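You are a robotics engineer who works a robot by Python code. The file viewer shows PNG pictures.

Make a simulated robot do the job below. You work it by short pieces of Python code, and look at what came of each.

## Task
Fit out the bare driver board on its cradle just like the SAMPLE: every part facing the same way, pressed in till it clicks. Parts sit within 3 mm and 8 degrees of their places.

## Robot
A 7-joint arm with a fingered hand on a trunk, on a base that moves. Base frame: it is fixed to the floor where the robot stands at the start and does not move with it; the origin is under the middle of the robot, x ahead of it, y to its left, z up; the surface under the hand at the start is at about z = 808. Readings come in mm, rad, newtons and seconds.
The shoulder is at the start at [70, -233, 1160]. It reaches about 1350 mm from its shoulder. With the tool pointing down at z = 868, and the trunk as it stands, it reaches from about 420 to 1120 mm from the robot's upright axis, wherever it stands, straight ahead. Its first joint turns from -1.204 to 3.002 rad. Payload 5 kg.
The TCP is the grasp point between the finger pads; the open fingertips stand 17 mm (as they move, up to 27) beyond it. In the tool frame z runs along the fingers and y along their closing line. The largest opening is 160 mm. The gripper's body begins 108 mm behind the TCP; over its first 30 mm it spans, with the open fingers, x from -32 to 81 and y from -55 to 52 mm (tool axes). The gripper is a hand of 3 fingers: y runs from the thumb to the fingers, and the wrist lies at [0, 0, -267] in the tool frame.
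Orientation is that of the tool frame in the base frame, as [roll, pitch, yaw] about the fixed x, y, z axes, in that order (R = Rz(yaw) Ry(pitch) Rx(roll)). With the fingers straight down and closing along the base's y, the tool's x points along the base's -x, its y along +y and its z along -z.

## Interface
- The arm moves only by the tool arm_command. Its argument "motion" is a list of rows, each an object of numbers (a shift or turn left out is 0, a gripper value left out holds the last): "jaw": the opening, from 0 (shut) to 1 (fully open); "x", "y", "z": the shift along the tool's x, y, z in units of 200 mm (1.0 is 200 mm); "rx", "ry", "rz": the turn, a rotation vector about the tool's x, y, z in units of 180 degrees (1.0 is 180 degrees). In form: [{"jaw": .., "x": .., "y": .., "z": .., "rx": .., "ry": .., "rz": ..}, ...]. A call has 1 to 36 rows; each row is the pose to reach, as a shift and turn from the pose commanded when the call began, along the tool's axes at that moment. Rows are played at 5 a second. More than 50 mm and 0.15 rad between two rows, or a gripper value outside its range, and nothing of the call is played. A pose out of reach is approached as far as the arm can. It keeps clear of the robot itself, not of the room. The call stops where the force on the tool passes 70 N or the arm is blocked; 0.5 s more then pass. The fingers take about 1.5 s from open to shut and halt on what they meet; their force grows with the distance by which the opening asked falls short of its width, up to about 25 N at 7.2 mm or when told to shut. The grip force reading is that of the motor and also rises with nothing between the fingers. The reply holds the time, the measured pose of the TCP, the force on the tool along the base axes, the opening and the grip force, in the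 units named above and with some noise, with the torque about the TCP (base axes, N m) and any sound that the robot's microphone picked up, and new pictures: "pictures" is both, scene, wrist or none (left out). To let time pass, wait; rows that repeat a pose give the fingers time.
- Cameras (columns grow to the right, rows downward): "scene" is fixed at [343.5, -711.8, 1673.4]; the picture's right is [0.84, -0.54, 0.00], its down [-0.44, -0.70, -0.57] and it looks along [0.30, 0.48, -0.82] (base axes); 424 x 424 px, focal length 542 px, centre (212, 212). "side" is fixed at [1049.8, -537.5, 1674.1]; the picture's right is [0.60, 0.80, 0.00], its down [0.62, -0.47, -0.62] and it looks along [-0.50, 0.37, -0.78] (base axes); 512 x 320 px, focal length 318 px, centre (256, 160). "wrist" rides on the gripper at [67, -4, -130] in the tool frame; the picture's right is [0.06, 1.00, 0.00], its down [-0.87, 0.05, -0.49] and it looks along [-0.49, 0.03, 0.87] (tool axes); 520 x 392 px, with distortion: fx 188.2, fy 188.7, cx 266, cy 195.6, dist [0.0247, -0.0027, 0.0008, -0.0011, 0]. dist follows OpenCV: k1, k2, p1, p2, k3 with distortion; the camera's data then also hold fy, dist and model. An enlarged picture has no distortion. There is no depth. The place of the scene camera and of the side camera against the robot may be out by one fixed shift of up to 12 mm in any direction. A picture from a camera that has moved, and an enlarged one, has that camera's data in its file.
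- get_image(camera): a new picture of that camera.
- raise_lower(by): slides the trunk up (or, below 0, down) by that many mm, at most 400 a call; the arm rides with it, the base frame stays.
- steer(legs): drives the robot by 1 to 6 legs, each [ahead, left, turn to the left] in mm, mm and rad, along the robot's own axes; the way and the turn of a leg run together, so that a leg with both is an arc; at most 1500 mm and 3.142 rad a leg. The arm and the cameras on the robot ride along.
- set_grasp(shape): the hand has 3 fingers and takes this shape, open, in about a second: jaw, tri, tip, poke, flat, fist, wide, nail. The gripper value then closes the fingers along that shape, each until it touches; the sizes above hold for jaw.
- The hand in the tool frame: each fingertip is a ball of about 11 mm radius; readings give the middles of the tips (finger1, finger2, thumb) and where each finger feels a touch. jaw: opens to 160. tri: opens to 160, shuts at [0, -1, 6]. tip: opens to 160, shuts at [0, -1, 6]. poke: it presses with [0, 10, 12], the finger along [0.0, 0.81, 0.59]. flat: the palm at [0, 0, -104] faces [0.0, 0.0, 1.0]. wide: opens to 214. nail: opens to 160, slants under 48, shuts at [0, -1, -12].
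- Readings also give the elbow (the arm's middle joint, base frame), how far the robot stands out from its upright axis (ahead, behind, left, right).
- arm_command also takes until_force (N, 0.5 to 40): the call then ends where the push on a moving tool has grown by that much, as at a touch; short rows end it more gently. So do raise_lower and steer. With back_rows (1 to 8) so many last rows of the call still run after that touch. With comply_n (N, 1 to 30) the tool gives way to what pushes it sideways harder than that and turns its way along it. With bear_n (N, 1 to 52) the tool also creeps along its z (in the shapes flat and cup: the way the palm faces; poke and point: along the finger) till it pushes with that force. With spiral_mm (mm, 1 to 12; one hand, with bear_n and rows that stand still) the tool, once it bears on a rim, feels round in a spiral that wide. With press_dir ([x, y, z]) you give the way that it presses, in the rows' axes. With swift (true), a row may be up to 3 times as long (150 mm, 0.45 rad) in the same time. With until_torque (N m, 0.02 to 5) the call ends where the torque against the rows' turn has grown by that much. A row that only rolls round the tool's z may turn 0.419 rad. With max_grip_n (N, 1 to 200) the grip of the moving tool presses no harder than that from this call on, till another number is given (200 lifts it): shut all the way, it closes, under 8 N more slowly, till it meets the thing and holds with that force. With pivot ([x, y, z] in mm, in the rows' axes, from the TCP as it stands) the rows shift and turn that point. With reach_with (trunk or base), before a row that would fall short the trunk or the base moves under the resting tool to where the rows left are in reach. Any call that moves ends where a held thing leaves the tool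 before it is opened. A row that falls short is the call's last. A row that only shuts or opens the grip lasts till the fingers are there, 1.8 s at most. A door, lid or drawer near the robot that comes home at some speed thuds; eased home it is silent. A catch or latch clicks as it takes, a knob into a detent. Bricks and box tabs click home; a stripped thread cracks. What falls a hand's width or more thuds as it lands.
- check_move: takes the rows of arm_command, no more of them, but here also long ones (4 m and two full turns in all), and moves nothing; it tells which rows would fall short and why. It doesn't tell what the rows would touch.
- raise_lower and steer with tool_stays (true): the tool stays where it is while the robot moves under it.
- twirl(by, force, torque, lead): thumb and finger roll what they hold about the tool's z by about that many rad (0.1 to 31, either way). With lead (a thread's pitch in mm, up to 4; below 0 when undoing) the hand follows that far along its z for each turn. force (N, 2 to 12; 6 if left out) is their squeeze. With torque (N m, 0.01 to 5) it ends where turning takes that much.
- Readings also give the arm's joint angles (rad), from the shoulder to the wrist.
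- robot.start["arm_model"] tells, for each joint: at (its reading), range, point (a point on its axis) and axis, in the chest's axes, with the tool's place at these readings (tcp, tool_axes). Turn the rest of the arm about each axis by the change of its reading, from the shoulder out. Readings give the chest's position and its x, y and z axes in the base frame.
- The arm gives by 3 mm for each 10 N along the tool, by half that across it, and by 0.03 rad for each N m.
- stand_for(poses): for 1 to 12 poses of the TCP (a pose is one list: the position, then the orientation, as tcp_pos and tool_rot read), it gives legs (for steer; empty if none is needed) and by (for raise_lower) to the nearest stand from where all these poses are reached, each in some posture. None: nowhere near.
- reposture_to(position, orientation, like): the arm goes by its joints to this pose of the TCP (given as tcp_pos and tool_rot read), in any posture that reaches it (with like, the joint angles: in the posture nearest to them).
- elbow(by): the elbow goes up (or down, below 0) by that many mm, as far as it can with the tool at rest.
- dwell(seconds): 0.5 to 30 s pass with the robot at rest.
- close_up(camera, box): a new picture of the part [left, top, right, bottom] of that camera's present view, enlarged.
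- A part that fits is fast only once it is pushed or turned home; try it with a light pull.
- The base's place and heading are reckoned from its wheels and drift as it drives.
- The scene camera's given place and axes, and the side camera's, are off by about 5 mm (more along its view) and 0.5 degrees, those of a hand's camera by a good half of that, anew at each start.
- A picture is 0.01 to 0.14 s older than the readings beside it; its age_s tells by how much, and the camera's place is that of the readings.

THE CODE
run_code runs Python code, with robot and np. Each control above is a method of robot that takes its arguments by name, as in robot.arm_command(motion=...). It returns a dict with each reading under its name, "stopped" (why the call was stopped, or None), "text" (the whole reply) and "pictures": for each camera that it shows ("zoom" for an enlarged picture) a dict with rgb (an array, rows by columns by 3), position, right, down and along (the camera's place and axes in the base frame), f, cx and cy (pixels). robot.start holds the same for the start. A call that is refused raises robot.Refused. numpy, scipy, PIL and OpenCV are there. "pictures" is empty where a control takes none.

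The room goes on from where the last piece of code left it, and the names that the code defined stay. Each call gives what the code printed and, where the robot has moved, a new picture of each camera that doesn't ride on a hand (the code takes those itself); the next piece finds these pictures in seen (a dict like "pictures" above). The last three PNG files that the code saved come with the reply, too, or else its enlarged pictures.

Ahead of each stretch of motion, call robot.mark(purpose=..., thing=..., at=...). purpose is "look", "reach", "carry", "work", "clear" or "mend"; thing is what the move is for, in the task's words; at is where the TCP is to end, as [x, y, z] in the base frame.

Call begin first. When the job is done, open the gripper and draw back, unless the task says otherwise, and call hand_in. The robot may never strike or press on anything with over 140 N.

Request:
begin()

```text
The code runs in /workdir/runs/start0.
time_s: 0.0
tcp_pos: [698.3, -393.6, 1143.0]
tool_rot: [-3.141, -0.002, 3.141]
ft_force: [0.9, -0.1, -0.1]
wrist_torque: [0.02, 0.0, -0.02]
grip_width: 159.9
finger_force: 0.1
shape: jaw
fingertips: [[14.9, 90.5, 7.3], [-14.8, 89.9, 6.6], [0.1, -91.4, 4.6]]
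joint angles: [-0.377, 2.546, 0.436, 1.843, -1.107, 0.787, 0.883]
elbow: [277.9, -535.4, 1589.8]
trunk travel left (down, up): [-550.0, 390.0]
robot x, y, heading: [0.8, 0.3, -0.003]
stands out: [764.0, 280.0, 280.0, 640.0]
chest position: [3.2, -5.6, 1159.4]
chest axes: [[1.0, 0.0, -0.0034], [0.0, 1.0, 0.0043], [0.0034, -0.0043, 1.0]]
at 0 s; pictures: scene, side
```

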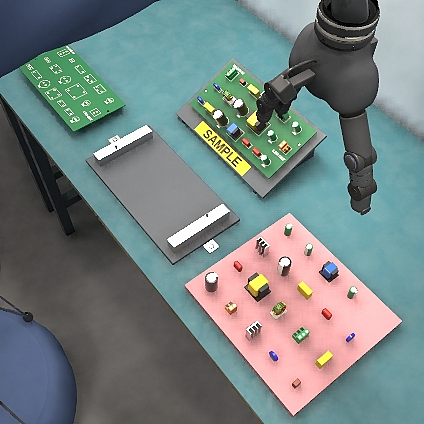

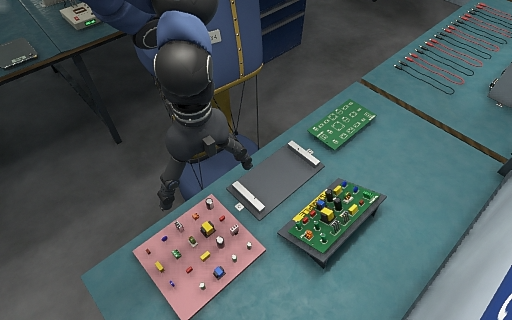

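```python
import numpy as np, json
from PIL import Image
print(robot.start.keys())
print(robot.start.get('text'))
print(robot.start['arm_model'])
def save(p,name,scale=1):
    im=Image.fromarray(np.asarray(p['rgb']).astype(np.uint8))
    if scale!=1: im=im.resize((int(im.width*scale),int(im.height*scale)),Image.LANCZOS)
    im.save(name)
r=robot.close_up(camera='scene',box=[170,50,330,210])
print(r.keys()); z=r['pictures']['zoom']; print({k:v for k,v in z.items() if k!='rgb'}, z['rgb'].shape)
save(z,'a.png')
r=robot.close_up(camera='scene',box=[10,35,140,145]); save(r['pictures']['zoom'],'b.png')
r=robot.close_up(camera='scene',box=[180,200,410,420]); save(r['pictures']['zoom'],'c.png')
```

```text
dict_keys(['stopped', 'text', 'time_s', 'tcp_pos', 'tool_rot', 'ft_force', 'wrist_torque', 'grip_width', 'finger_force', 'shape', 'fingertips', 'joint angles', 'elbow', 'trunk travel left (down, up)', 'robot x, y, heading', 'stands out', 'chest position', 'chest axes', 'pictures', 'arm_model'])
time_s: 0.0
tcp_pos: [698.3, -393.6, 1143.0]
tool_rot: [-3.141, -0.002, 3.141]
ft_force: [0.9, -0.1, -0.1]
wrist_torque: [0.02, 0.0, -0.02]
grip_width: 159.9
finger_force: 0.1
shape: jaw
fingertips: [[14.9, 90.5, 7.3], [-14.8, 89.9, 6.6], [0.1, -91.4, 4.6]]
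joint angles: [-0.377, 2.546, 0.436, 1.843, -1.107, 0.787, 0.883]
elbow: [277.9, -535.4, 1589.8]
trunk travel left (down, up): [-550.0, 390.0]
robot x, y, heading: [0.8, 0.3, -0.003]
stands out: [764.0, 280.0, 280.0, 640.0]
chest position: [3.2, -5.6, 1159.4]
chest axes: [[1.0, 0.0, -0.0034], [0.0, 1.0, 0.0043], [0.0034, -0.0043, 1.0]]
{'at': [-0.37769, 2.54678, 0.43686, 1.84272, -1.10584, 0.78679, 0.88349], 'range': [[-1.15192, 2.96706], [-0.40143, 2.56563], [-2.56563, 2.56563], [0.03491, 2.51327], [-1.46608, 1.46608], [-2.00713, 2.00713], [-3.00197, 3.00197]], 'point': [[66.0, -140.3, 1.4], [66.0, -228.2, 1.7], [117.0, -322.1, 132.0], [271.1, -527.8, 431.8], [637.0, -338.1, 324.9], [689.0, -380.9, 259.0], [689.3, -381.4, 204.0]], 'axis': [[0.0, -1.0, 0.0043], [-0.9308, 0.0016, 0.3656], [0.3028, -0.557, 0.7733], [-0.2083, 0.7532, 0.624], [0.5414, -0.4426, 0.7149], [0.6347, 0.7727, -0.0023], [0.006, -0.0079, -1.0]], 'slides': [False, False, False, False, False, False, False], 'tcp': [690.6, -383.1, -7.7], 'tool_axes': [[-1.0, 0.0004, -0.006], [0.0004, 1.0, -0.0079], [0.006, -0.0079, -1.0]]}
dict_keys(['stopped', 'text', '2.65 times; it has an f, cx and cy of its own', 'pictures'])
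{'position': array([ 343.5, -711.8, 1673.4]), 'right': array([ 0.8446, -0.5353,  0.    ]), 'down': array([-0.4413, -0.6962, -0.5662]), 'along': array([ 0.3031,  0.4782, -0.8243]), 'f': 1436.6, 'cx': 111.3, 'cy': 429.3, 'age_s': 0.132} (424, 424, 3)
at 0 s; pictures: a.png, b.png, c.png
```

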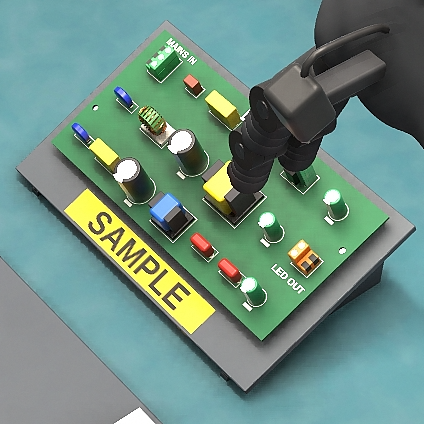

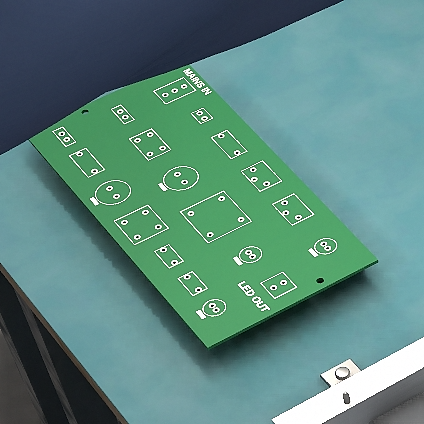

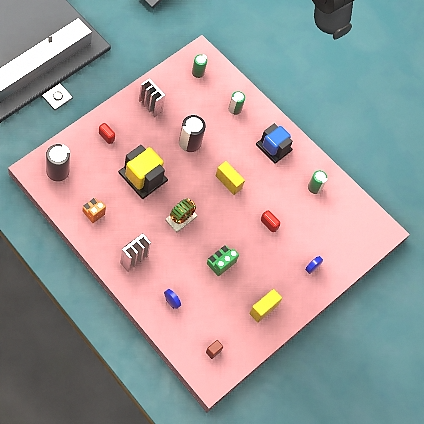

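```python
r=robot.close_up(camera='scene',box=[80,115,250,285]); save(r['pictures']['zoom'],'a.png',2)
r=robot.close_up(camera='side',box=[215,85,395,225]); save(r['pictures']['zoom'],'b.png',2); print(r['pictures']['zoom']['rgb'].shape)
r=robot.get_image(camera='wrist'); save(r['pictures']['wrist'],'c.png',2); print({k:v for k,v in r['pictures']['wrist'].items() if k!='rgb'})
```

```text
(320, 512, 3)
{'position': array([ 633.5, -395.6, 1272.1]), 'right': array([-6.150e-02,  9.981e-01, -5.000e-04]), 'down': array([0.8694, 0.0538, 0.4911]), 'along': array([ 0.4902,  0.0298, -0.8711]), 'f': 188.2, 'cx': 266.0, 'cy': 195.6, 'fy': 188.7, 'dist': array([ 0.0247, -0.0027,  0.0008, -0.0011,  0.    ]), 'model': 'radial', 'age_s': 0.112}
at 0 s; pictures: a.png, b.png, c.png
```

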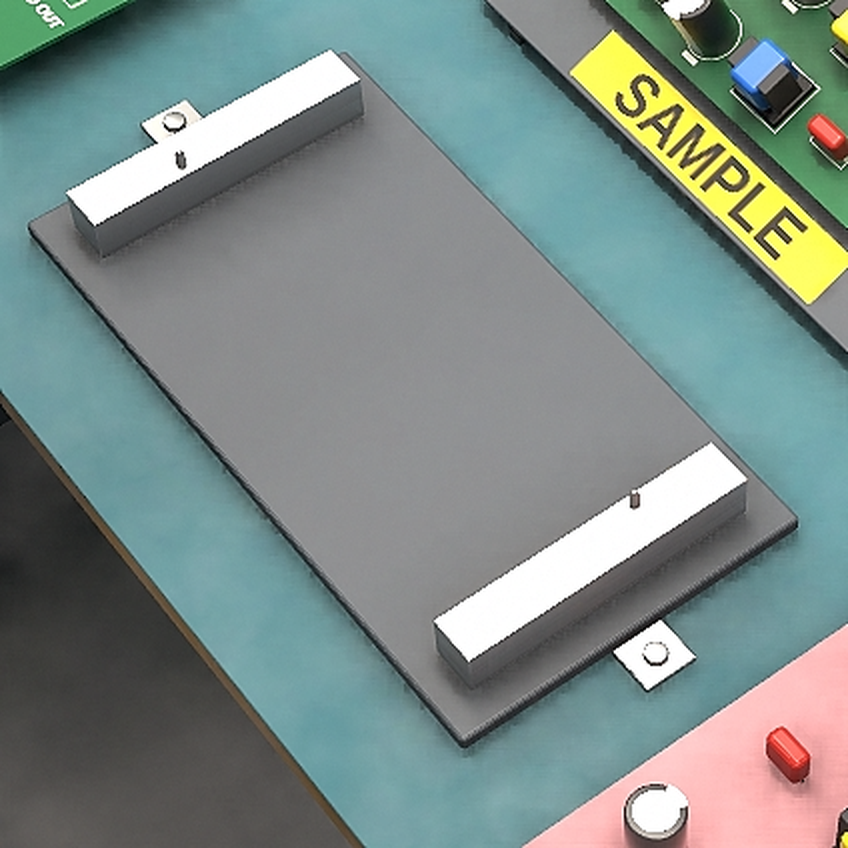

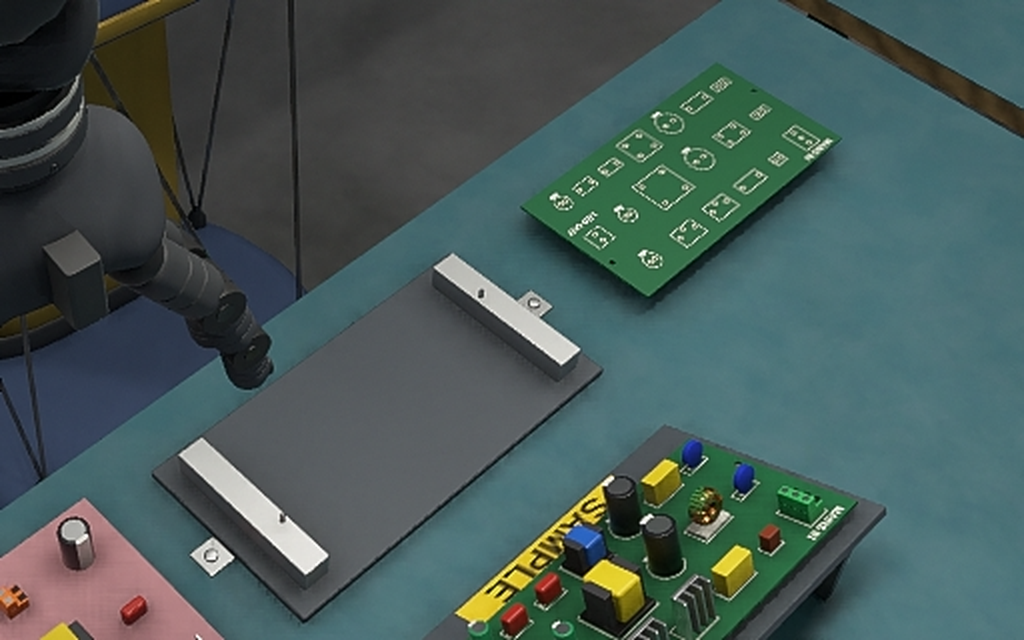

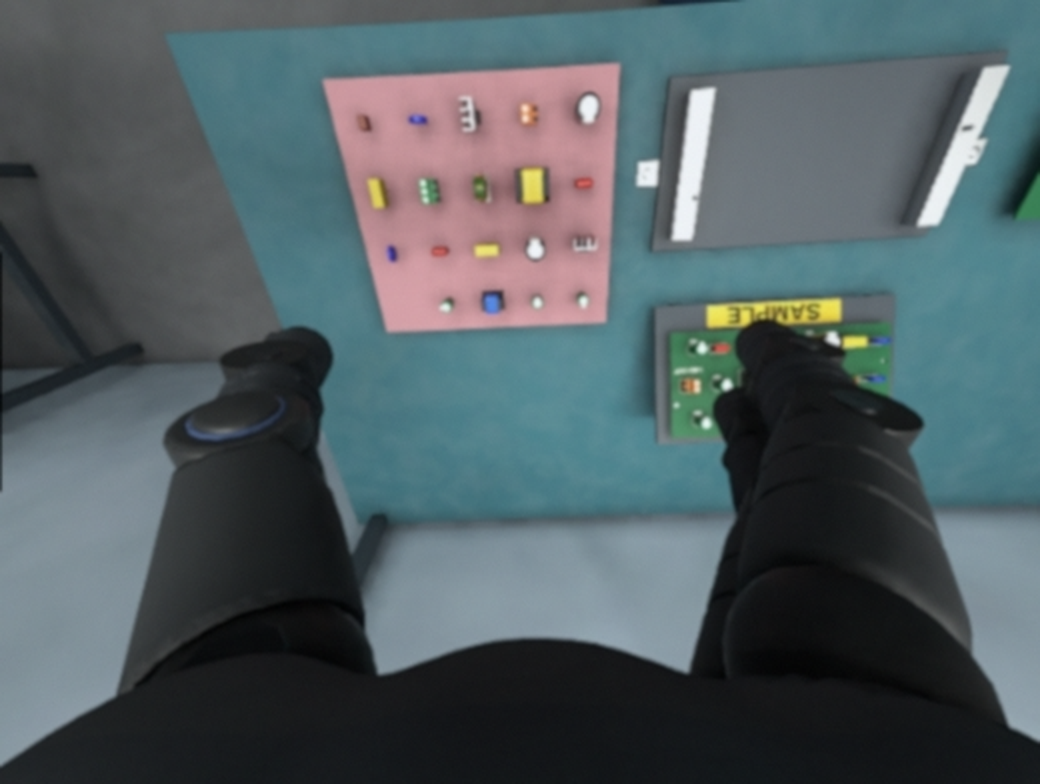

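```python
import cv2, pickle, time
from scipy.spatial.transform import Rotation as Rot
CAM={}
for c in ['scene','side']:
    p=robot.start['pictures'][c]; CAM[c]={k:v for k,v in p.items() if k!='rgb'}; print(c,CAM[c])
r=robot.close_up(camera='scene',box=[170,50,240,120]); z=r['pictures']['zoom']; print(r['text'], z['f'],z['cx'],z['cy'],z['rgb'].shape)
r=robot.close_up(camera='side',box=[300,90,385,143]); z=r['pictures']['zoom']; print(r['text'], z['f'],z['cx'],z['cy'],z['rgb'].shape)
save(z,'a.png',2)
r=robot.close_up(camera='wrist',box=[200,50,287,115]); z=r['pictures']['zoom']; print(r['text'], {k:v for k,v in z.items() if k!='rgb'},z['rgb'].shape)
save(z,'b.png',2)
```

```text
scene {'position': array([ 343.5, -711.8, 1673.4]), 'right': array([ 0.8446, -0.5353,  0.    ]), 'down': array([-0.4413, -0.6962, -0.5662]), 'along': array([ 0.3031,  0.4782, -0.8243]), 'f': 542.1, 'cx': 212.0, 'cy': 212.0, 'age_s': 0.132}
side {'position': array([1049.8, -537.5, 1674.1]), 'right': array([0.6018, 0.7987, 0.    ]), 'down': array([ 0.625 , -0.4709, -0.6225]), 'along': array([-0.4972,  0.3746, -0.7826]), 'f': 317.7, 'cx': 256.0, 'cy': 160.0, 'age_s': 0.126}
6.06 times; it has an f, cx and cy of its own 3283.7 254.4 981.3 (424, 424, 3)
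6.02 times; it has an f, cx and cy of its own 1913.4 -265.0 422.0 (320, 512, 3)
6.02 times; it has an f, cx and cy of its own {'position': array([ 633.5, -395.6, 1272.1]), 'right': array([-6.150e-02,  9.981e-01, -5.000e-04]), 'down': array([0.8694, 0.0538, 0.4911]), 'along': array([ 0.4902,  0.0298, -0.8711]), 'f': 1132.5, 'cx': 393.8, 'cy': 867.9, 'age_s': 0.112} (392, 520, 3)
at 0 s; pictures: a.png, b.png
```

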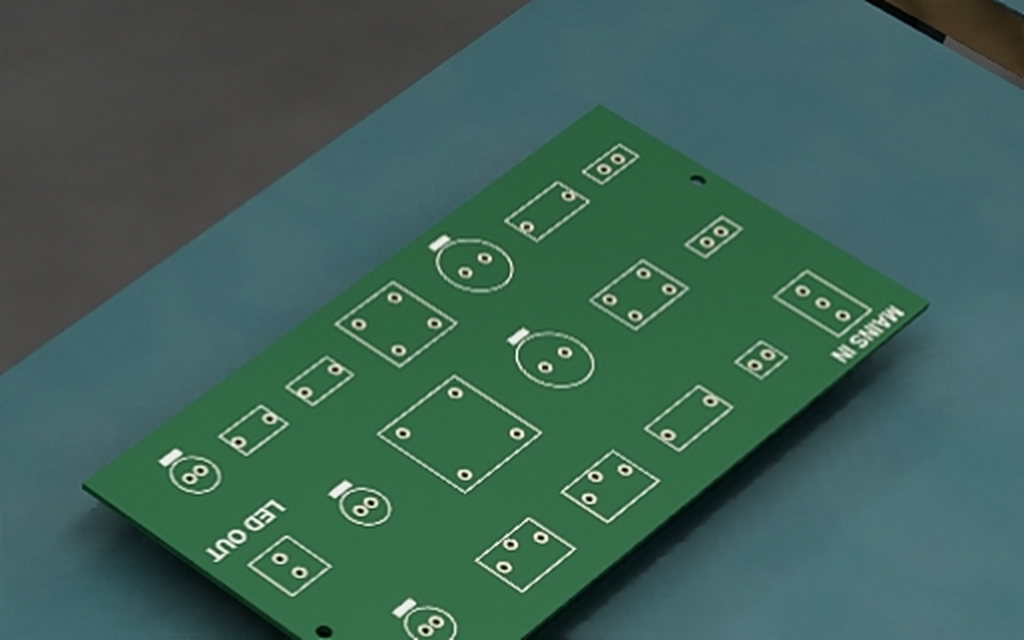

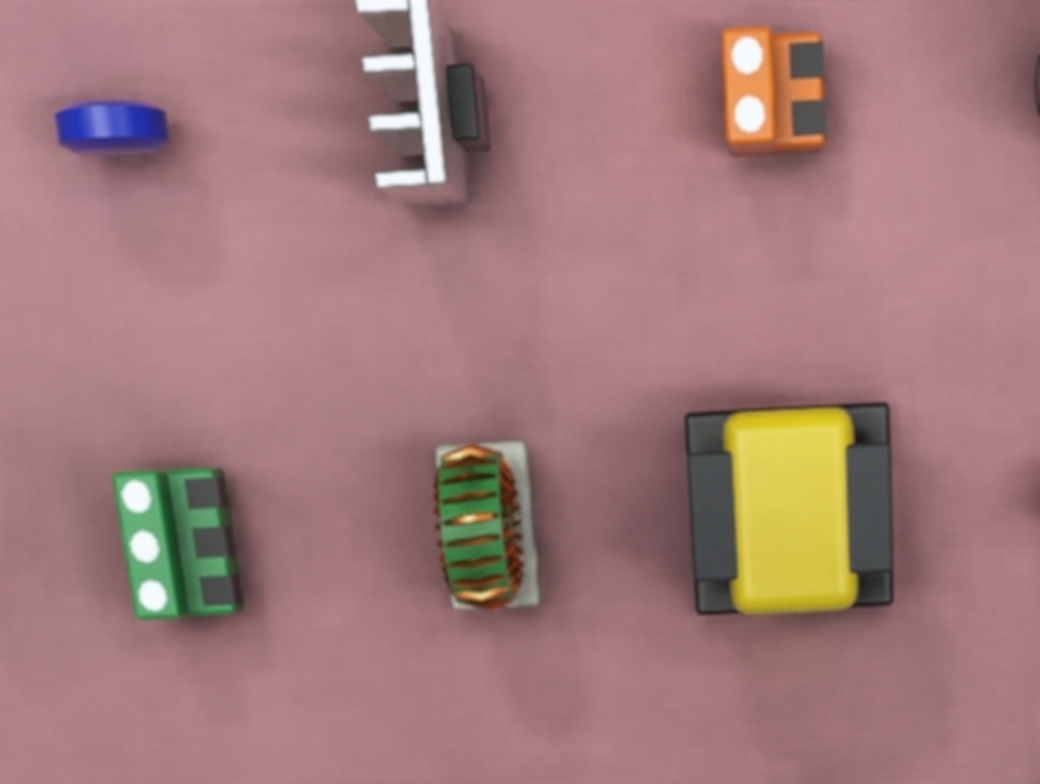

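```python
SZ={'scene':(424,424),'side':(512,320),'wrist':(520,392)}
F0={'scene':(542.1,212,212),'side':(317.7,256,160),'wrist':(188.2,266,195.6)}
def mosaic(cam,box,Z=6.0):
    W,H=SZ[cam]; tw,th=W/Z,H/Z
    l,t,rr,b=box
    nx=max(1,int(np.ceil((rr-l-tw)/(tw*0.9)))+1); ny=max(1,int(np.ceil((b-t-th)/(th*0.9)))+1)
    xs=np.linspace(l,rr-tw,nx) if nx>1 else [ (l+rr-tw)/2]
    ys=np.linspace(t,b-th,ny) if ny>1 else [ (t+b-th)/2]
    tiles=[]
    for y in ys:
        for x in xs:
            x=min(max(x,0),W-tw); y=min(max(y,0),H-th)
            z=robot.close_up(camera=cam,box=[float(x),float(y),float(x+tw),float(y+th)])['pictures']['zoom']
            tiles.append(z)
    f=F0[cam][0]*Z
    # extents in normalised coordinates
    u0=min((0-z['cx'])/z['f'] for z in tiles); u1=max((W-z['cx'])/z['f'] for z in tiles)
    v0=min((0-z['cy'])/z['f'] for z in tiles); v1=max((H-z['cy'])/z['f'] for z in tiles)
    cx=-u0*f; cy=-v0*f; MW=int((u1-u0)*f); MH=int((v1-v0)*f)
    acc=np.zeros((MH,MW,3),np.float32); wt=np.zeros((MH,MW),np.float32)
    yy,xx=np.mgrid[0:H,0:W]; w0=(np.minimum(np.minimum(xx+1,W-xx),np.minimum(yy+1,H-yy)).astype(np.float32))
    for z in tiles:
        s=f/z['f']
        # pixel-centre convention: continuous coordinate = index+0.5
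        M=np.array([[s,0,cx-s*z['cx']+0.5*s-0.5],[0,s,cy-s*z['cy']+0.5*s-0.5]])
        im=cv2.warpAffine(z['rgb'].astype(np.float32),M,(MW,MH),flags=cv2.INTER_CUBIC,borderMode=cv2.BORDER_REPLICATE)
        w=cv2.warpAffine(w0,M,(MW,MH))
        acc+=im*w[...,None]; wt+=w
    out=dict(tiles[0]); out['rgb']=np.clip(acc/np.maximum(wt,1e-6)[...,None],0,255).astype(np.uint8); out['f']=f; out['cx']=cx; out['cy']=cy
    out['n']=len(tiles)
    return out
t=time.time()
MS=mosaic('scene',[10,35,410,420]); print(time.time()-t,MS['n'],MS['rgb'].shape)
MD=mosaic('side',[125,90,395,320]); print(time.time()-t,MD['n'],MD['rgb'].shape)
MW0=mosaic('wrist',[150,15,520,235]); print(time.time()-t,MW0['n'],MW0['rgb'].shape)
pickle.dump((MS,MD,MW0),open('m0.pkl','wb'))
save(MS,'ms0.png'); save(MD,'md0.png'); save(MW0,'mw0.png')
```

```text
26.400420665740967 42 (2309, 2399, 3)
36.181278228759766 20 (1380, 1621, 3)
49.450942516326904 20 (1303, 2180, 3)
at 0 s; pictures: md0.png
```

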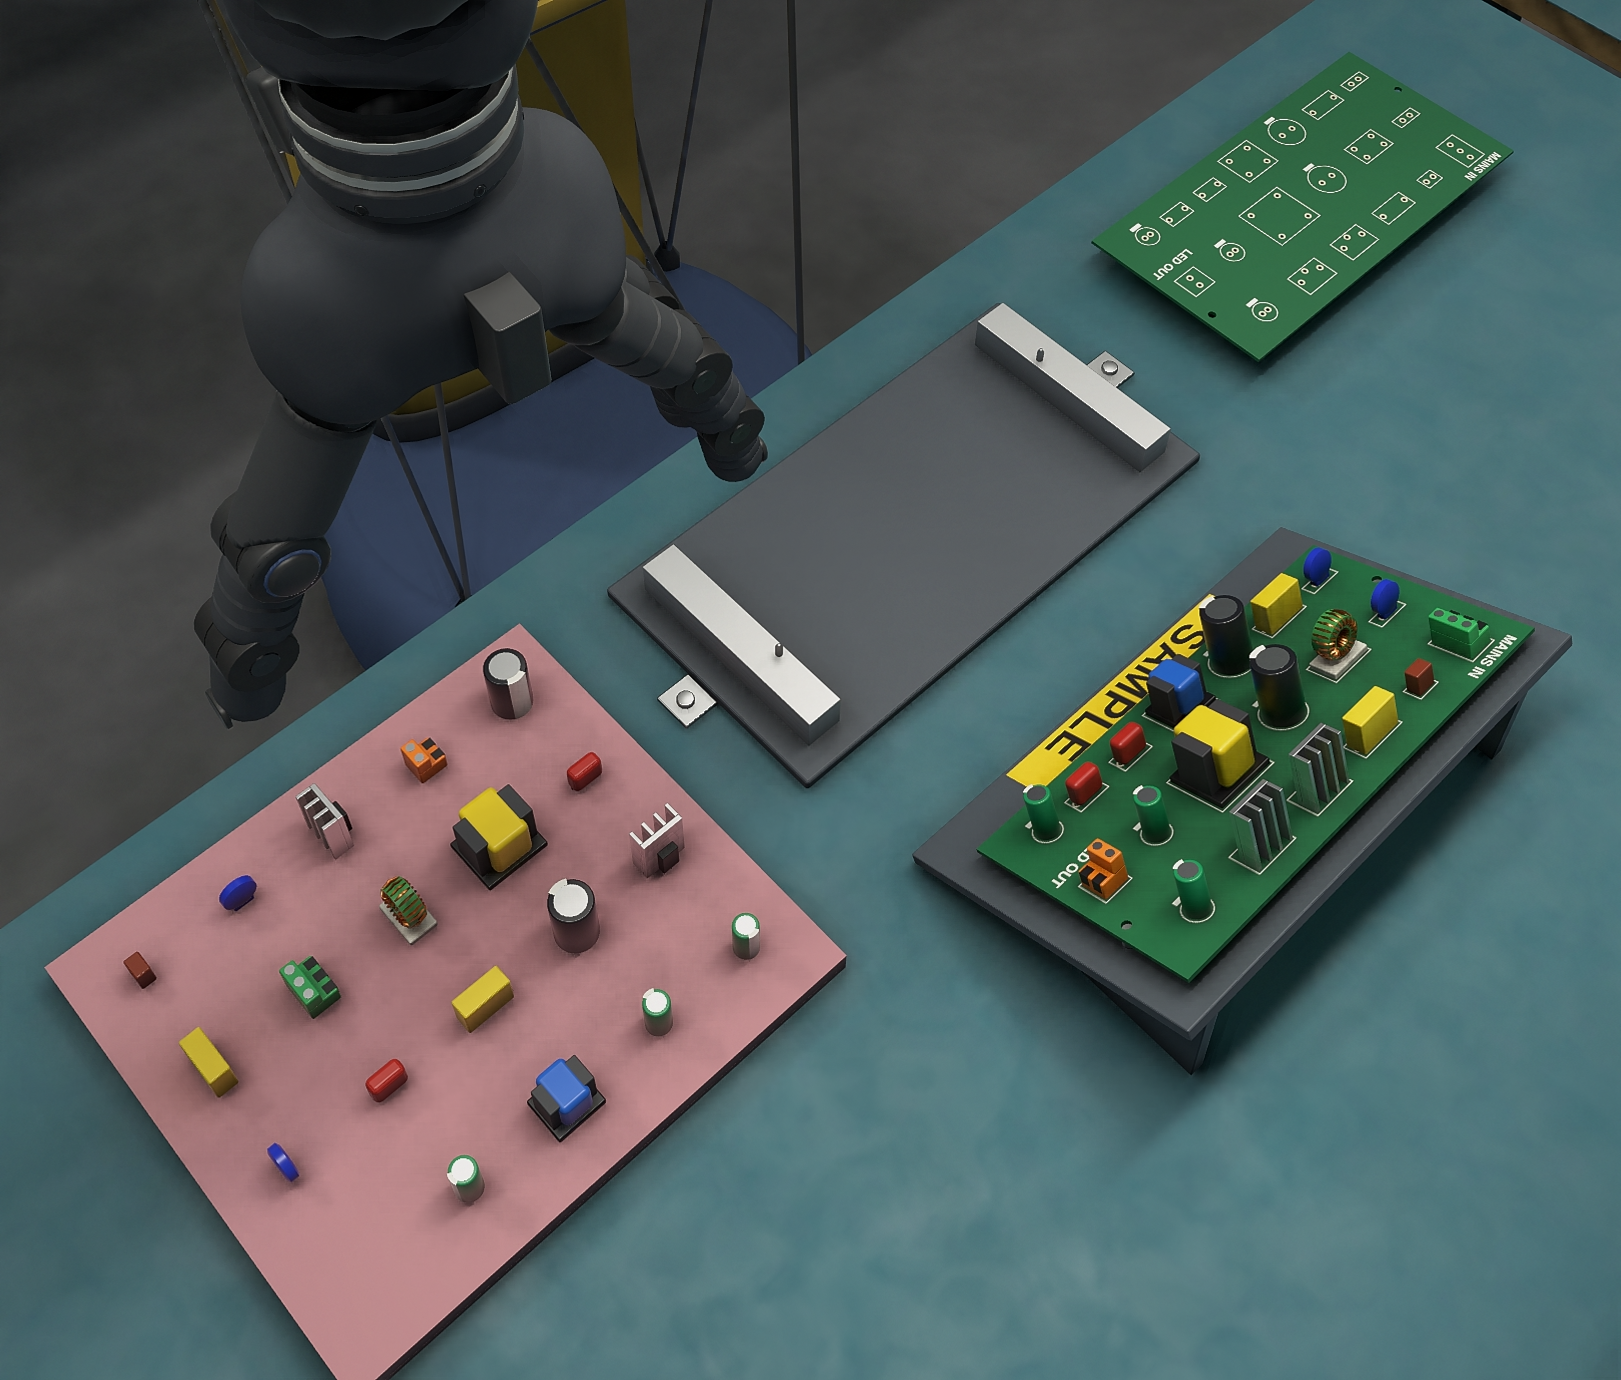

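View /workdir/runs/start0/ms0.png

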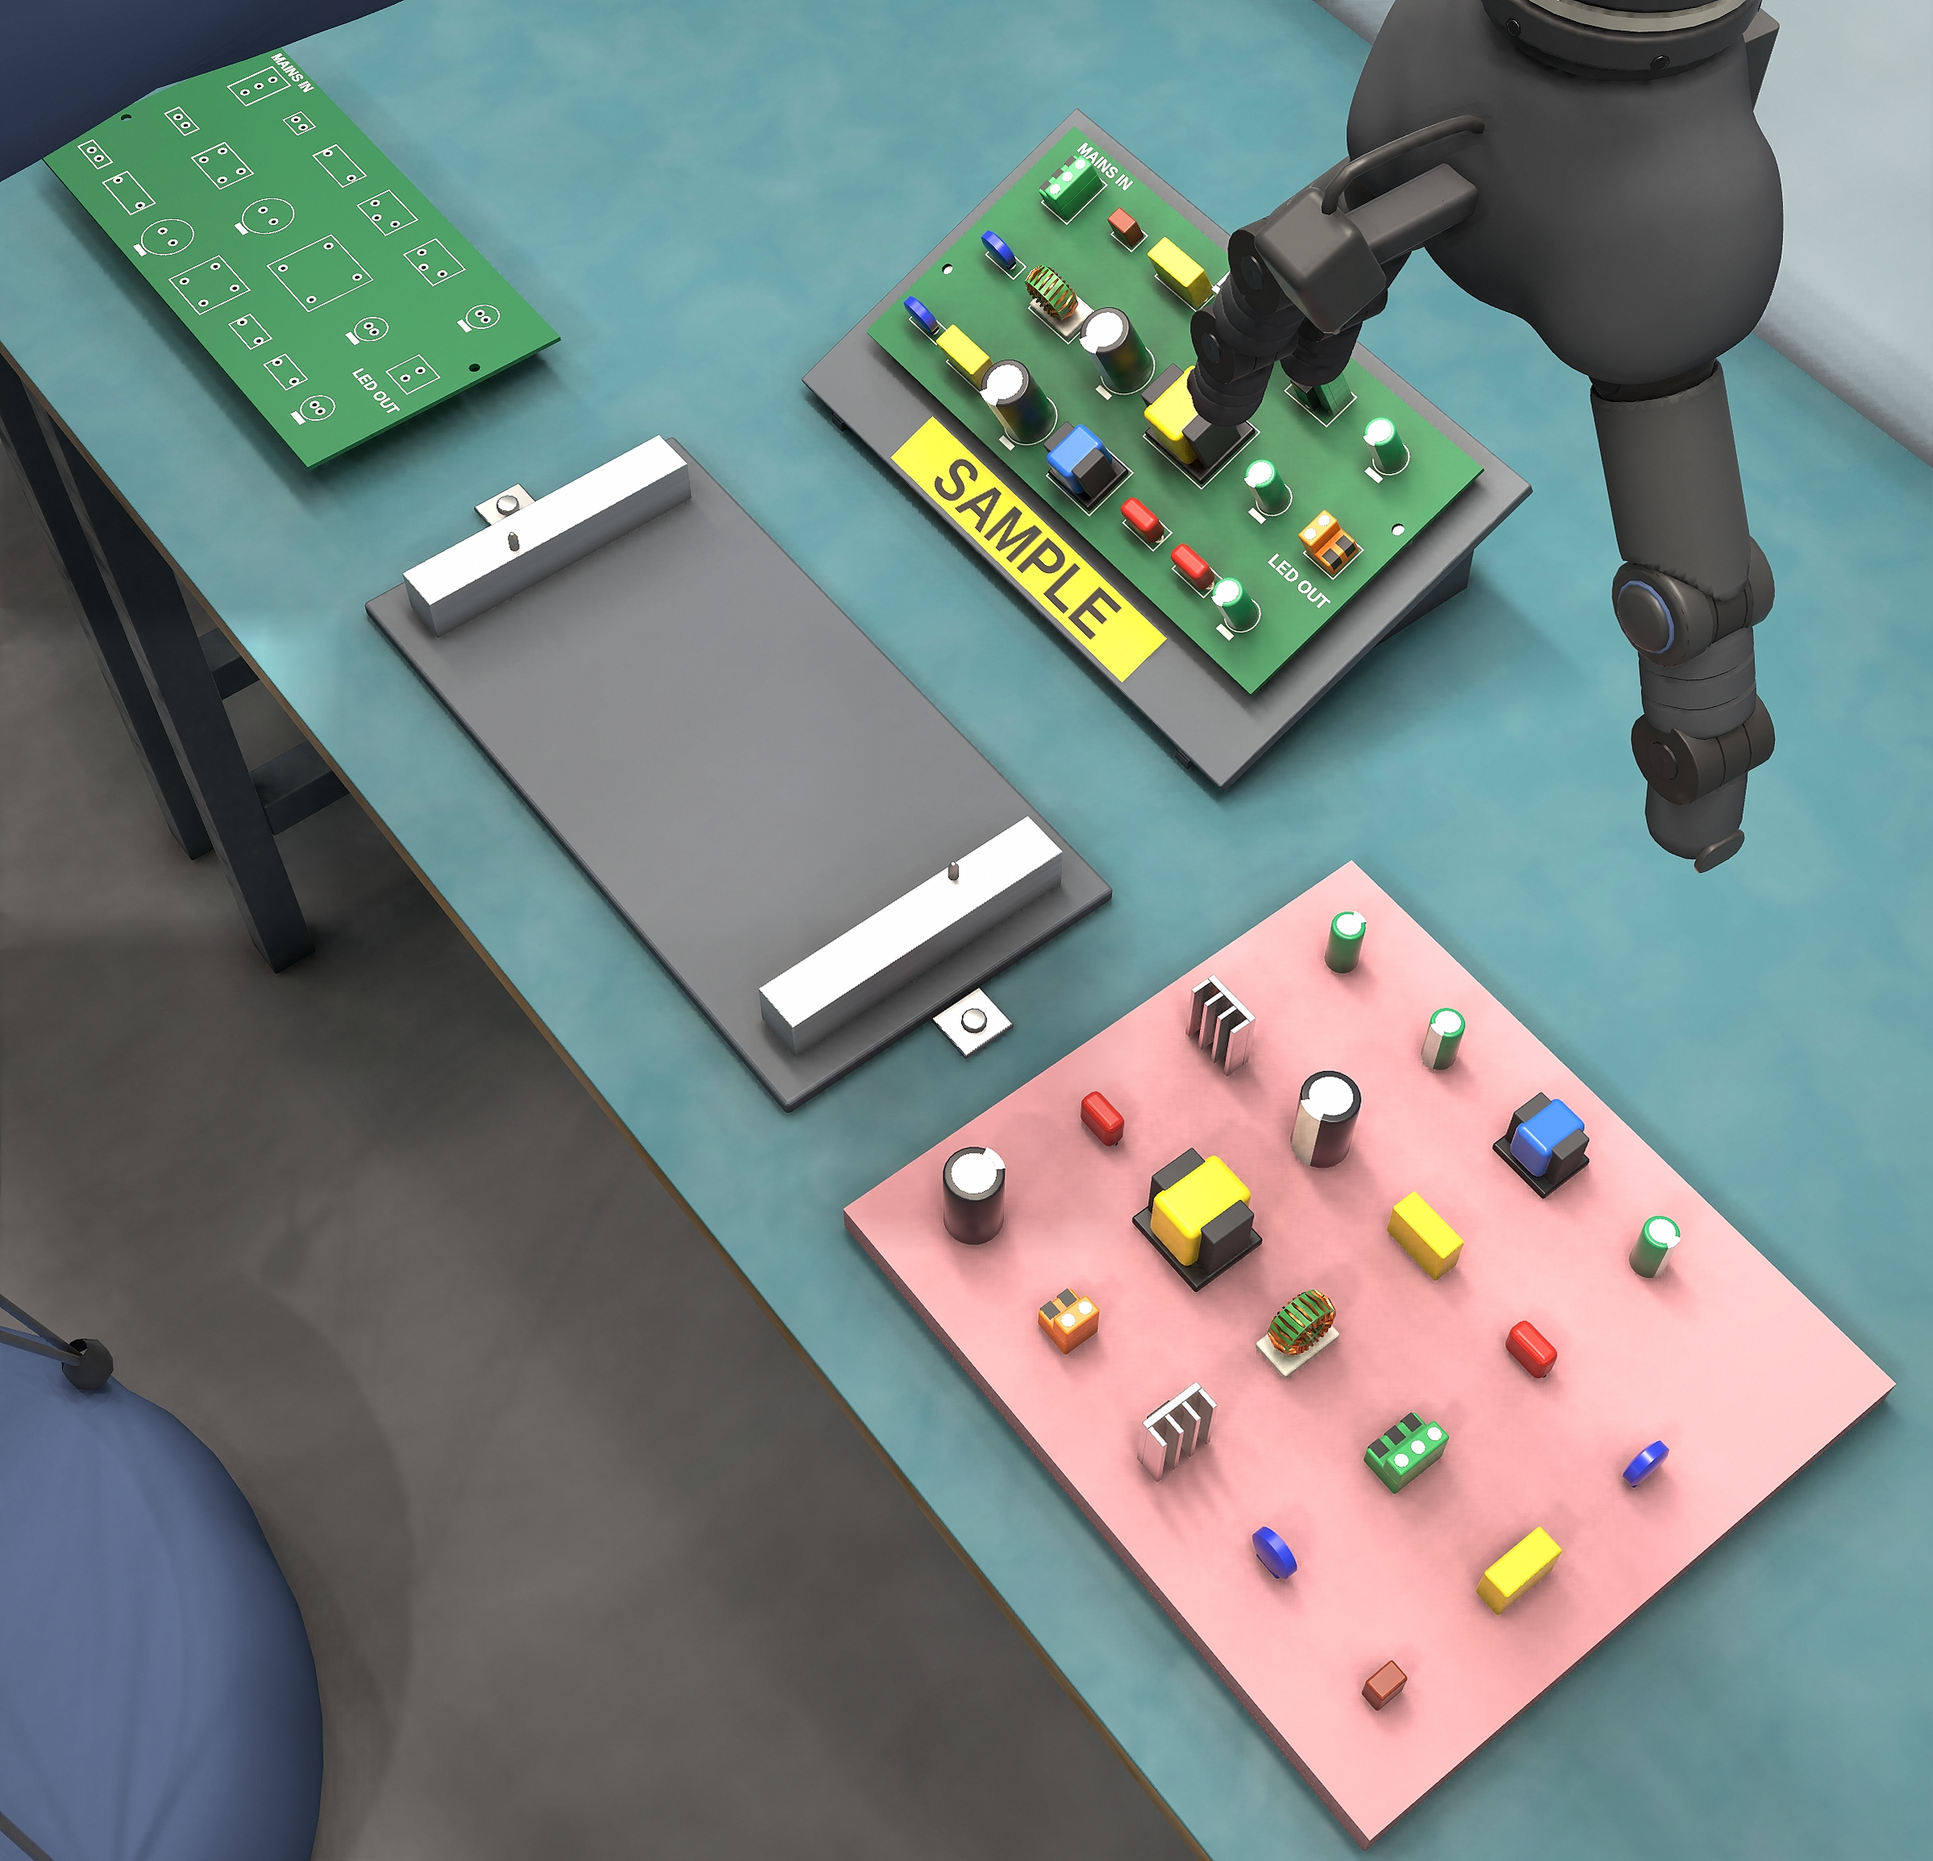

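View /workdir/runs/start0/mw0.png

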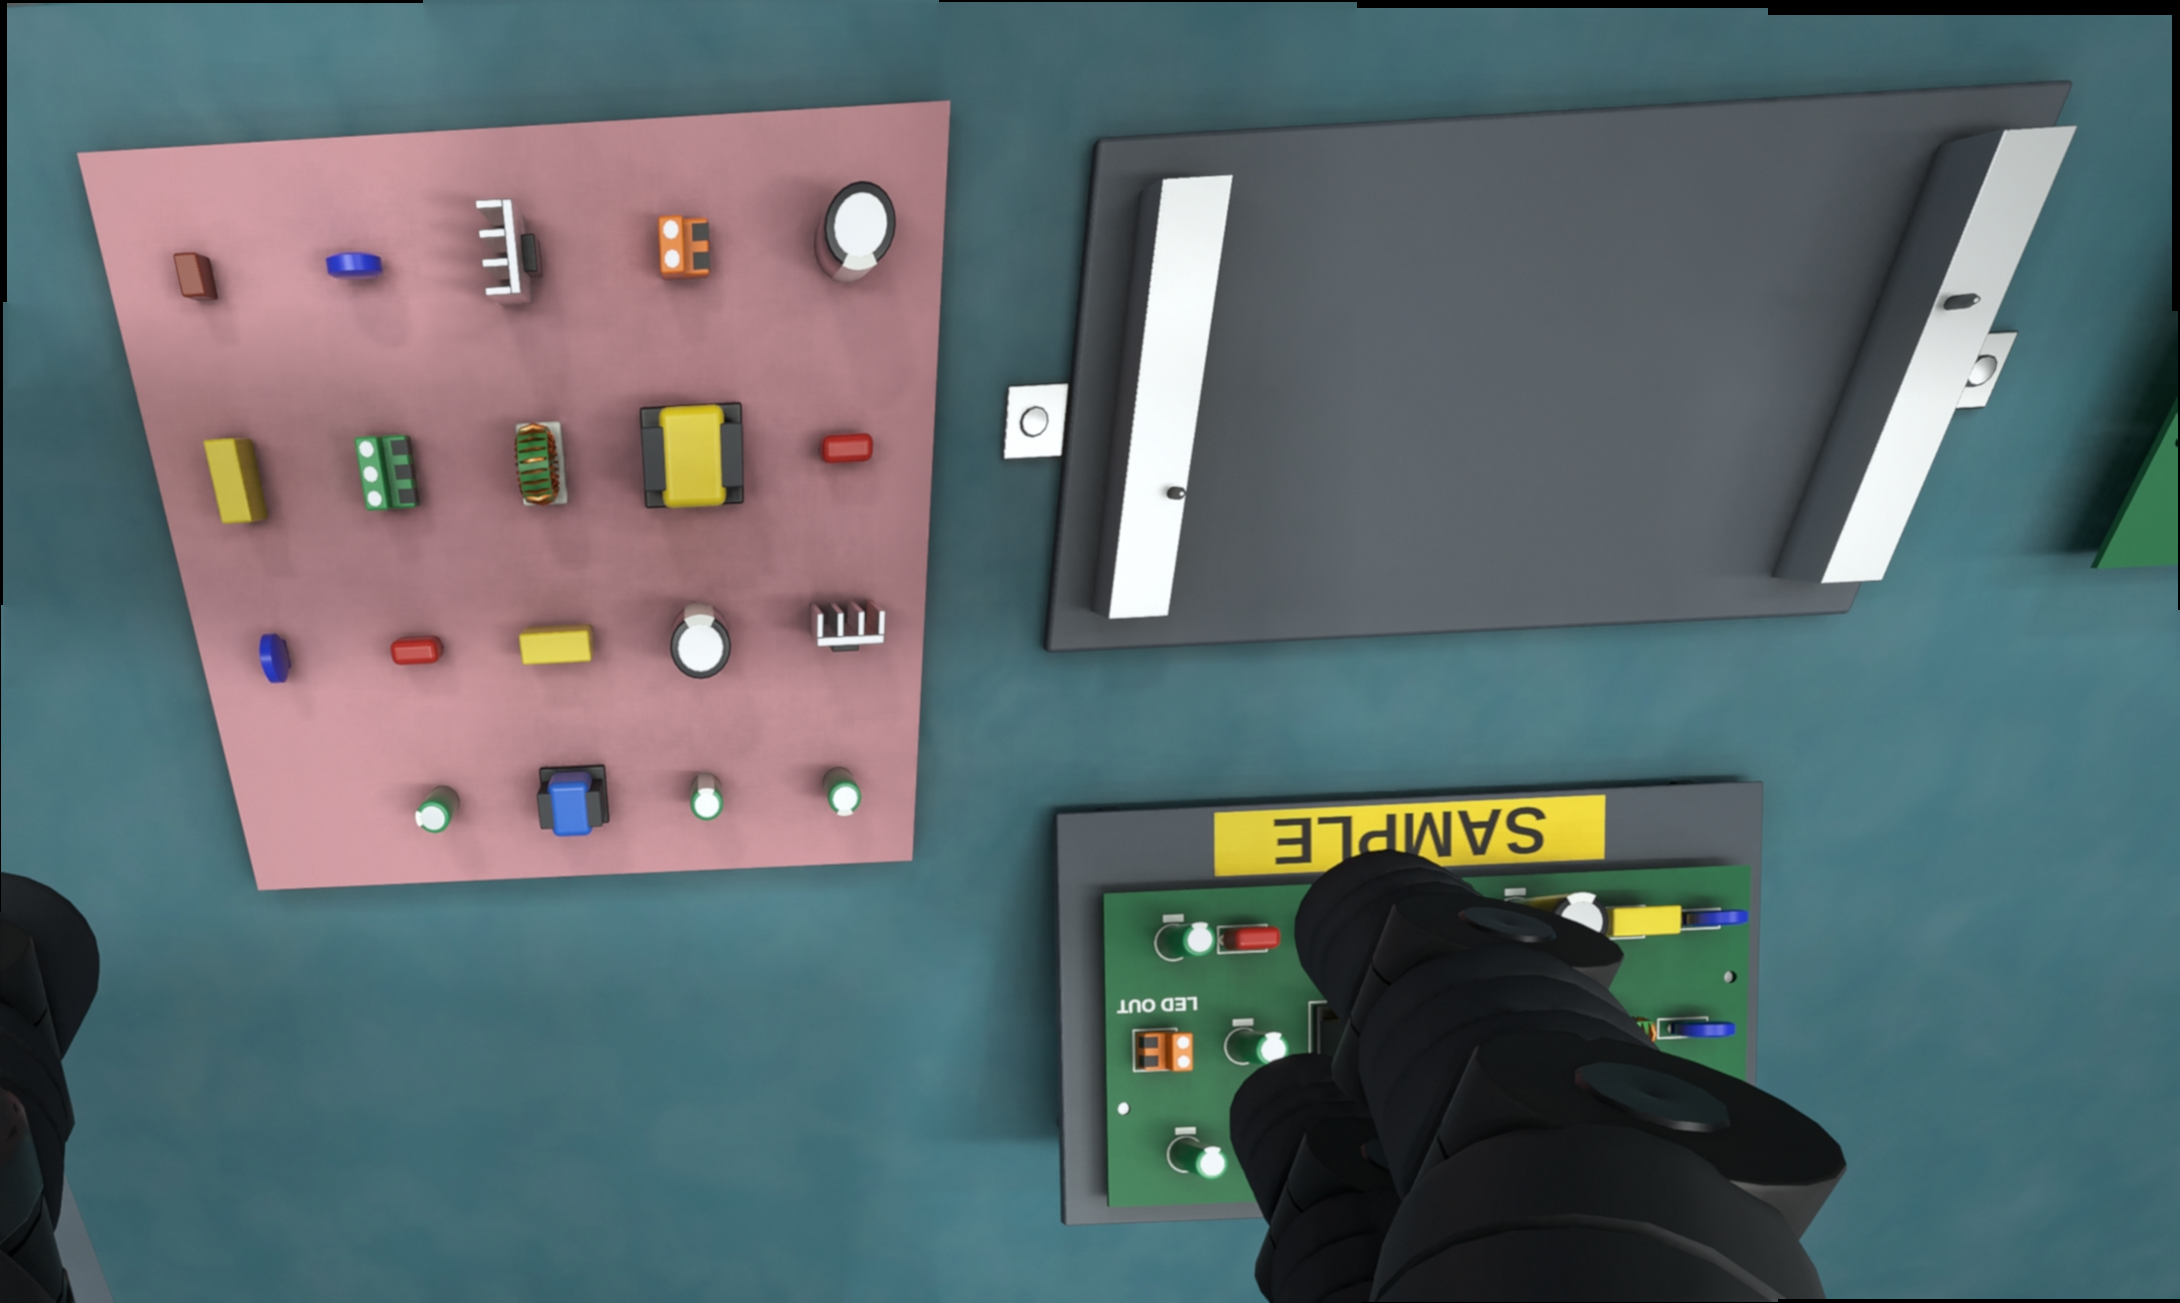

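```python
from scipy.ndimage import map_coordinates, gaussian_filter
from scipy.optimize import least_squares
def Rc(p): 
    R=np.array([p['right'],p['down'],p['along']],float); u,s,vt=np.linalg.svd(R); return u@vt
def proj(p,X):
    X=np.asarray(X,float); q=(X-p['position'])@Rc(p).T
    return np.stack([q[...,0]/q[...,2]*p['f']+p['cx'],q[...,1]/q[...,2]*p['f']+p['cy']],-1)
def ray(p,uv):
    uv=np.asarray(uv,float); d=np.stack([(uv[...,0]-p['cx'])/p['f'],(uv[...,1]-p['cy'])/p['f'],np.ones(uv.shape[:-1])],-1)@Rc(p)
    return d/np.linalg.norm(d,axis=-1,keepdims=True)
def onz(p,uv,z):
    d=ray(p,uv); t=(z-p['position'][2])/d[...,2]; return p['position']+d*t[...,None]
def tri(obs):
    A=np.zeros((3,3)); b=np.zeros(3)
    for p,uv in obs:
        d=ray(p,uv); M=np.eye(3)-np.outer(d,d); A+=M; b+=M@p['position']
    X=np.linalg.solve(A,b); return X,[np.round(proj(p,X)-uv,1) for p,uv in obs]
def samp(img,pts,order=1):
    pts=np.asarray(pts); return np.stack([map_coordinates(img[...,c],[pts[...,1]-0.5,pts[...,0]-0.5],order=order,mode='nearest') for c in range(img.shape[2])],-1)
def fitedge(img,a,b,w=4,t0=0.08,t1=0.92,n=60):
    a=np.array(a,float); b=np.array(b,float); L=np.linalg.norm(b-a); d=(b-a)/L; nn=np.array([-d[1],d[0]])
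    ts=np.linspace(t0,t1,n); ss=np.arange(-w,w+0.01,0.25)
    P=a+ts[:,None,None]*L*d+ss[None,:,None]*nn
    v=sum(samp(img,P+k*d) for k in (-1,0,1))/3
    g=np.linalg.norm(gaussian_filter(v,(0,3,0),order=(0,1,0),mode='nearest'),axis=-1)
    i=np.clip(g.argmax(1),1,len(ss)-2); k=np.arange(n)
    den=(g[k,i-1]-2*g[k,i]+g[k,i+1]); off=np.where(den<0,0.5*(g[k,i-1]-g[k,i+1])/np.where(den<0,den,-1),0)
    s=ss[i]+np.clip(off,-1,1)*0.25
    res=least_squares(lambda c:c[0]+c[1]*ts-s,[np.median(s),0],loss='cauchy',f_scale=0.3)
    c=res.x; return a+c[0]*nn, b+(c[0]+c[1])*nn
def inter(l1,l2):
    h=lambda l:np.cross([*l[0],1],[*l[1],1]); x=np.cross(h(l1),h(l2)); return x[:2]/x[2]
def fitquad(img,Q,w=3,rng=None):
    img=img.astype(np.float32); n=len(Q)
    for it in range(2):
        Ls=[fitedge(img,Q[i],Q[(i+1)%n],w if it==0 else 2,*(rng[i] if rng else (0.08,0.92))) for i in range(n)]
        Q=[inter(Ls[i-1],Ls[i]) for i in range(n)]
    return np.array(Q)
k=2399/1960
OB={}
def addq(name,cam,M,Q,rng=None,skip=()):
    F=fitquad(M['rgb'],Q,rng=rng); print(name,cam,np.round(F-np.array(Q),1).tolist())
    for i in range(4):
        if i not in skip: OB.setdefault(f'{name}{i}',{})[cam]=F[i]
addq('mat','S',MS,np.array([(856,1225),(1371,872),(1922,1402),(1389,1866)])*k)
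addq('mat','D',MD,[(520,624),(846,958),(354,1403),(45,968)],rng=[(.08,.92),(.08,.9),(.1,.92),(.08,.92)])
addq('mat','W',MW0,[(950,100),(912,860),(258,890),(77,153)])
addq('r1','S',MS,np.array([(805,1039),(770,1002),(1043,827),(1077,863)])*k)
addq('r1','D',MD,[(643,567),(674,544),(840,700),(809,725)])
addq('r1','W',MW0,[(1162,179),(1232,175),(1167,615),(1109,618)])
addq('r2','S',MS,np.array([(437,613),(409,581),(669,441),(697,470)])*k)
addq('r2','D',MD,[(977,322),(1003,303),(1171,430),(1146,450)])
addq('r2','W',MW0,[(2004,130),(2077,126),(1882,579),(1822,582)])
V={'S':MS,'D':MD,'W':MW0}
for n,o in OB.items():
    X,e=tri([(V[c],uv) for c,uv in o.items()]); print(n,np.round(X,1),e)
```

```text
mat S [[-1.3, 0.6], [-0.7, -0.2], [1.2, 1.0], [-0.1, -0.1]]
mat D [[-0.4, -0.6], [0.7, -2.4], [-1.8, -2.1], [-0.8, -0.6]]
mat W [[0.5, 0.5], [0.2, 0.6], [0.3, 0.2], [-0.1, -0.1]]
r1 S [[-1.5, 3.3], [-0.8, 0.3], [-1.0, 0.1], [0.4, 0.5]]
r1 D [[-0.3, -0.0], [-0.5, 0.3], [0.5, -0.7], [0.7, -0.0]]
r1 W [[0.9, 0.1], [0.8, -0.1], [0.8, 0.6], [-0.0, 0.8]]
r2 S [[-1.3, 0.3], [-1.0, 0.5], [-1.2, 0.0], [-0.1, 0.2]]
r2 D [[0.5, -0.6], [-0.1, -0.3], [-0.4, -1.4], [-0.1, -0.5]]
r2 W [[0.4, 0.2], [0.4, -0.3], [-0.3, 1.0], [-1.1, 1.1]]
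mat0 [ 535.5 -322.5  821.2] [array([ 6.6, -2.8]), array([5.3, 2.2]), array([ -1.5, -18.9])]
mat1 [ 781.2 -297.6  822.3] [array([ 0.6, -4. ]), array([ 3.9, -1.4]), array([-6.1, -4.4])]
mat2 [ 810.4 -573.2  818.2] [array([-0.8, -7.9]), array([10.1,  2.4]), array([-12.2,  -9.5])]
mat3 [ 563.1 -598.8  817.4] [array([ 4.1, -5.2]), array([9.8, 5.6]), array([-15.4, -24.1])]
r10 [ 554.  -256.4  837.9] [array([ 7. , -1.6]), array([4. , 1.5]), array([  1.8, -15.7])]
r11 [ 551.8 -235.1  837.9] [array([ 7.1, -1.2]), array([3.7, 1.4]), array([  2.8, -15.5])]
r12 [ 678.9 -222.5  839. ] [array([ 4., -2.]), array([ 2.6, -0.7]), array([-1.8, -6. ])]
r13 [ 681.1 -243.5  838.7] [array([ 3.8, -2.6]), array([ 2.9, -0.6]), array([-2.6, -6.4])]
r20 [527.9  -2.9 837.5] [array([7. , 6.3]), array([2.1, 0.9]), array([ 16.5, -10.8])]
r21 [525.6  18.8 837.3] [array([6.7, 6.6]), array([2.1, 0.9]), array([ 17.3, -10.4])]
r22 [652.8  31.  838.1] [array([4.3, 5.4]), array([ 1.2, -0.3]), array([ 7.9, -2.1])]
r23 [655.2   9.8 838.1] [array([4.2, 5. ]), array([ 1.1, -0.4]), array([ 7.1, -2. ])]
at 0 s; pictures: none, as the robot has not moved
```

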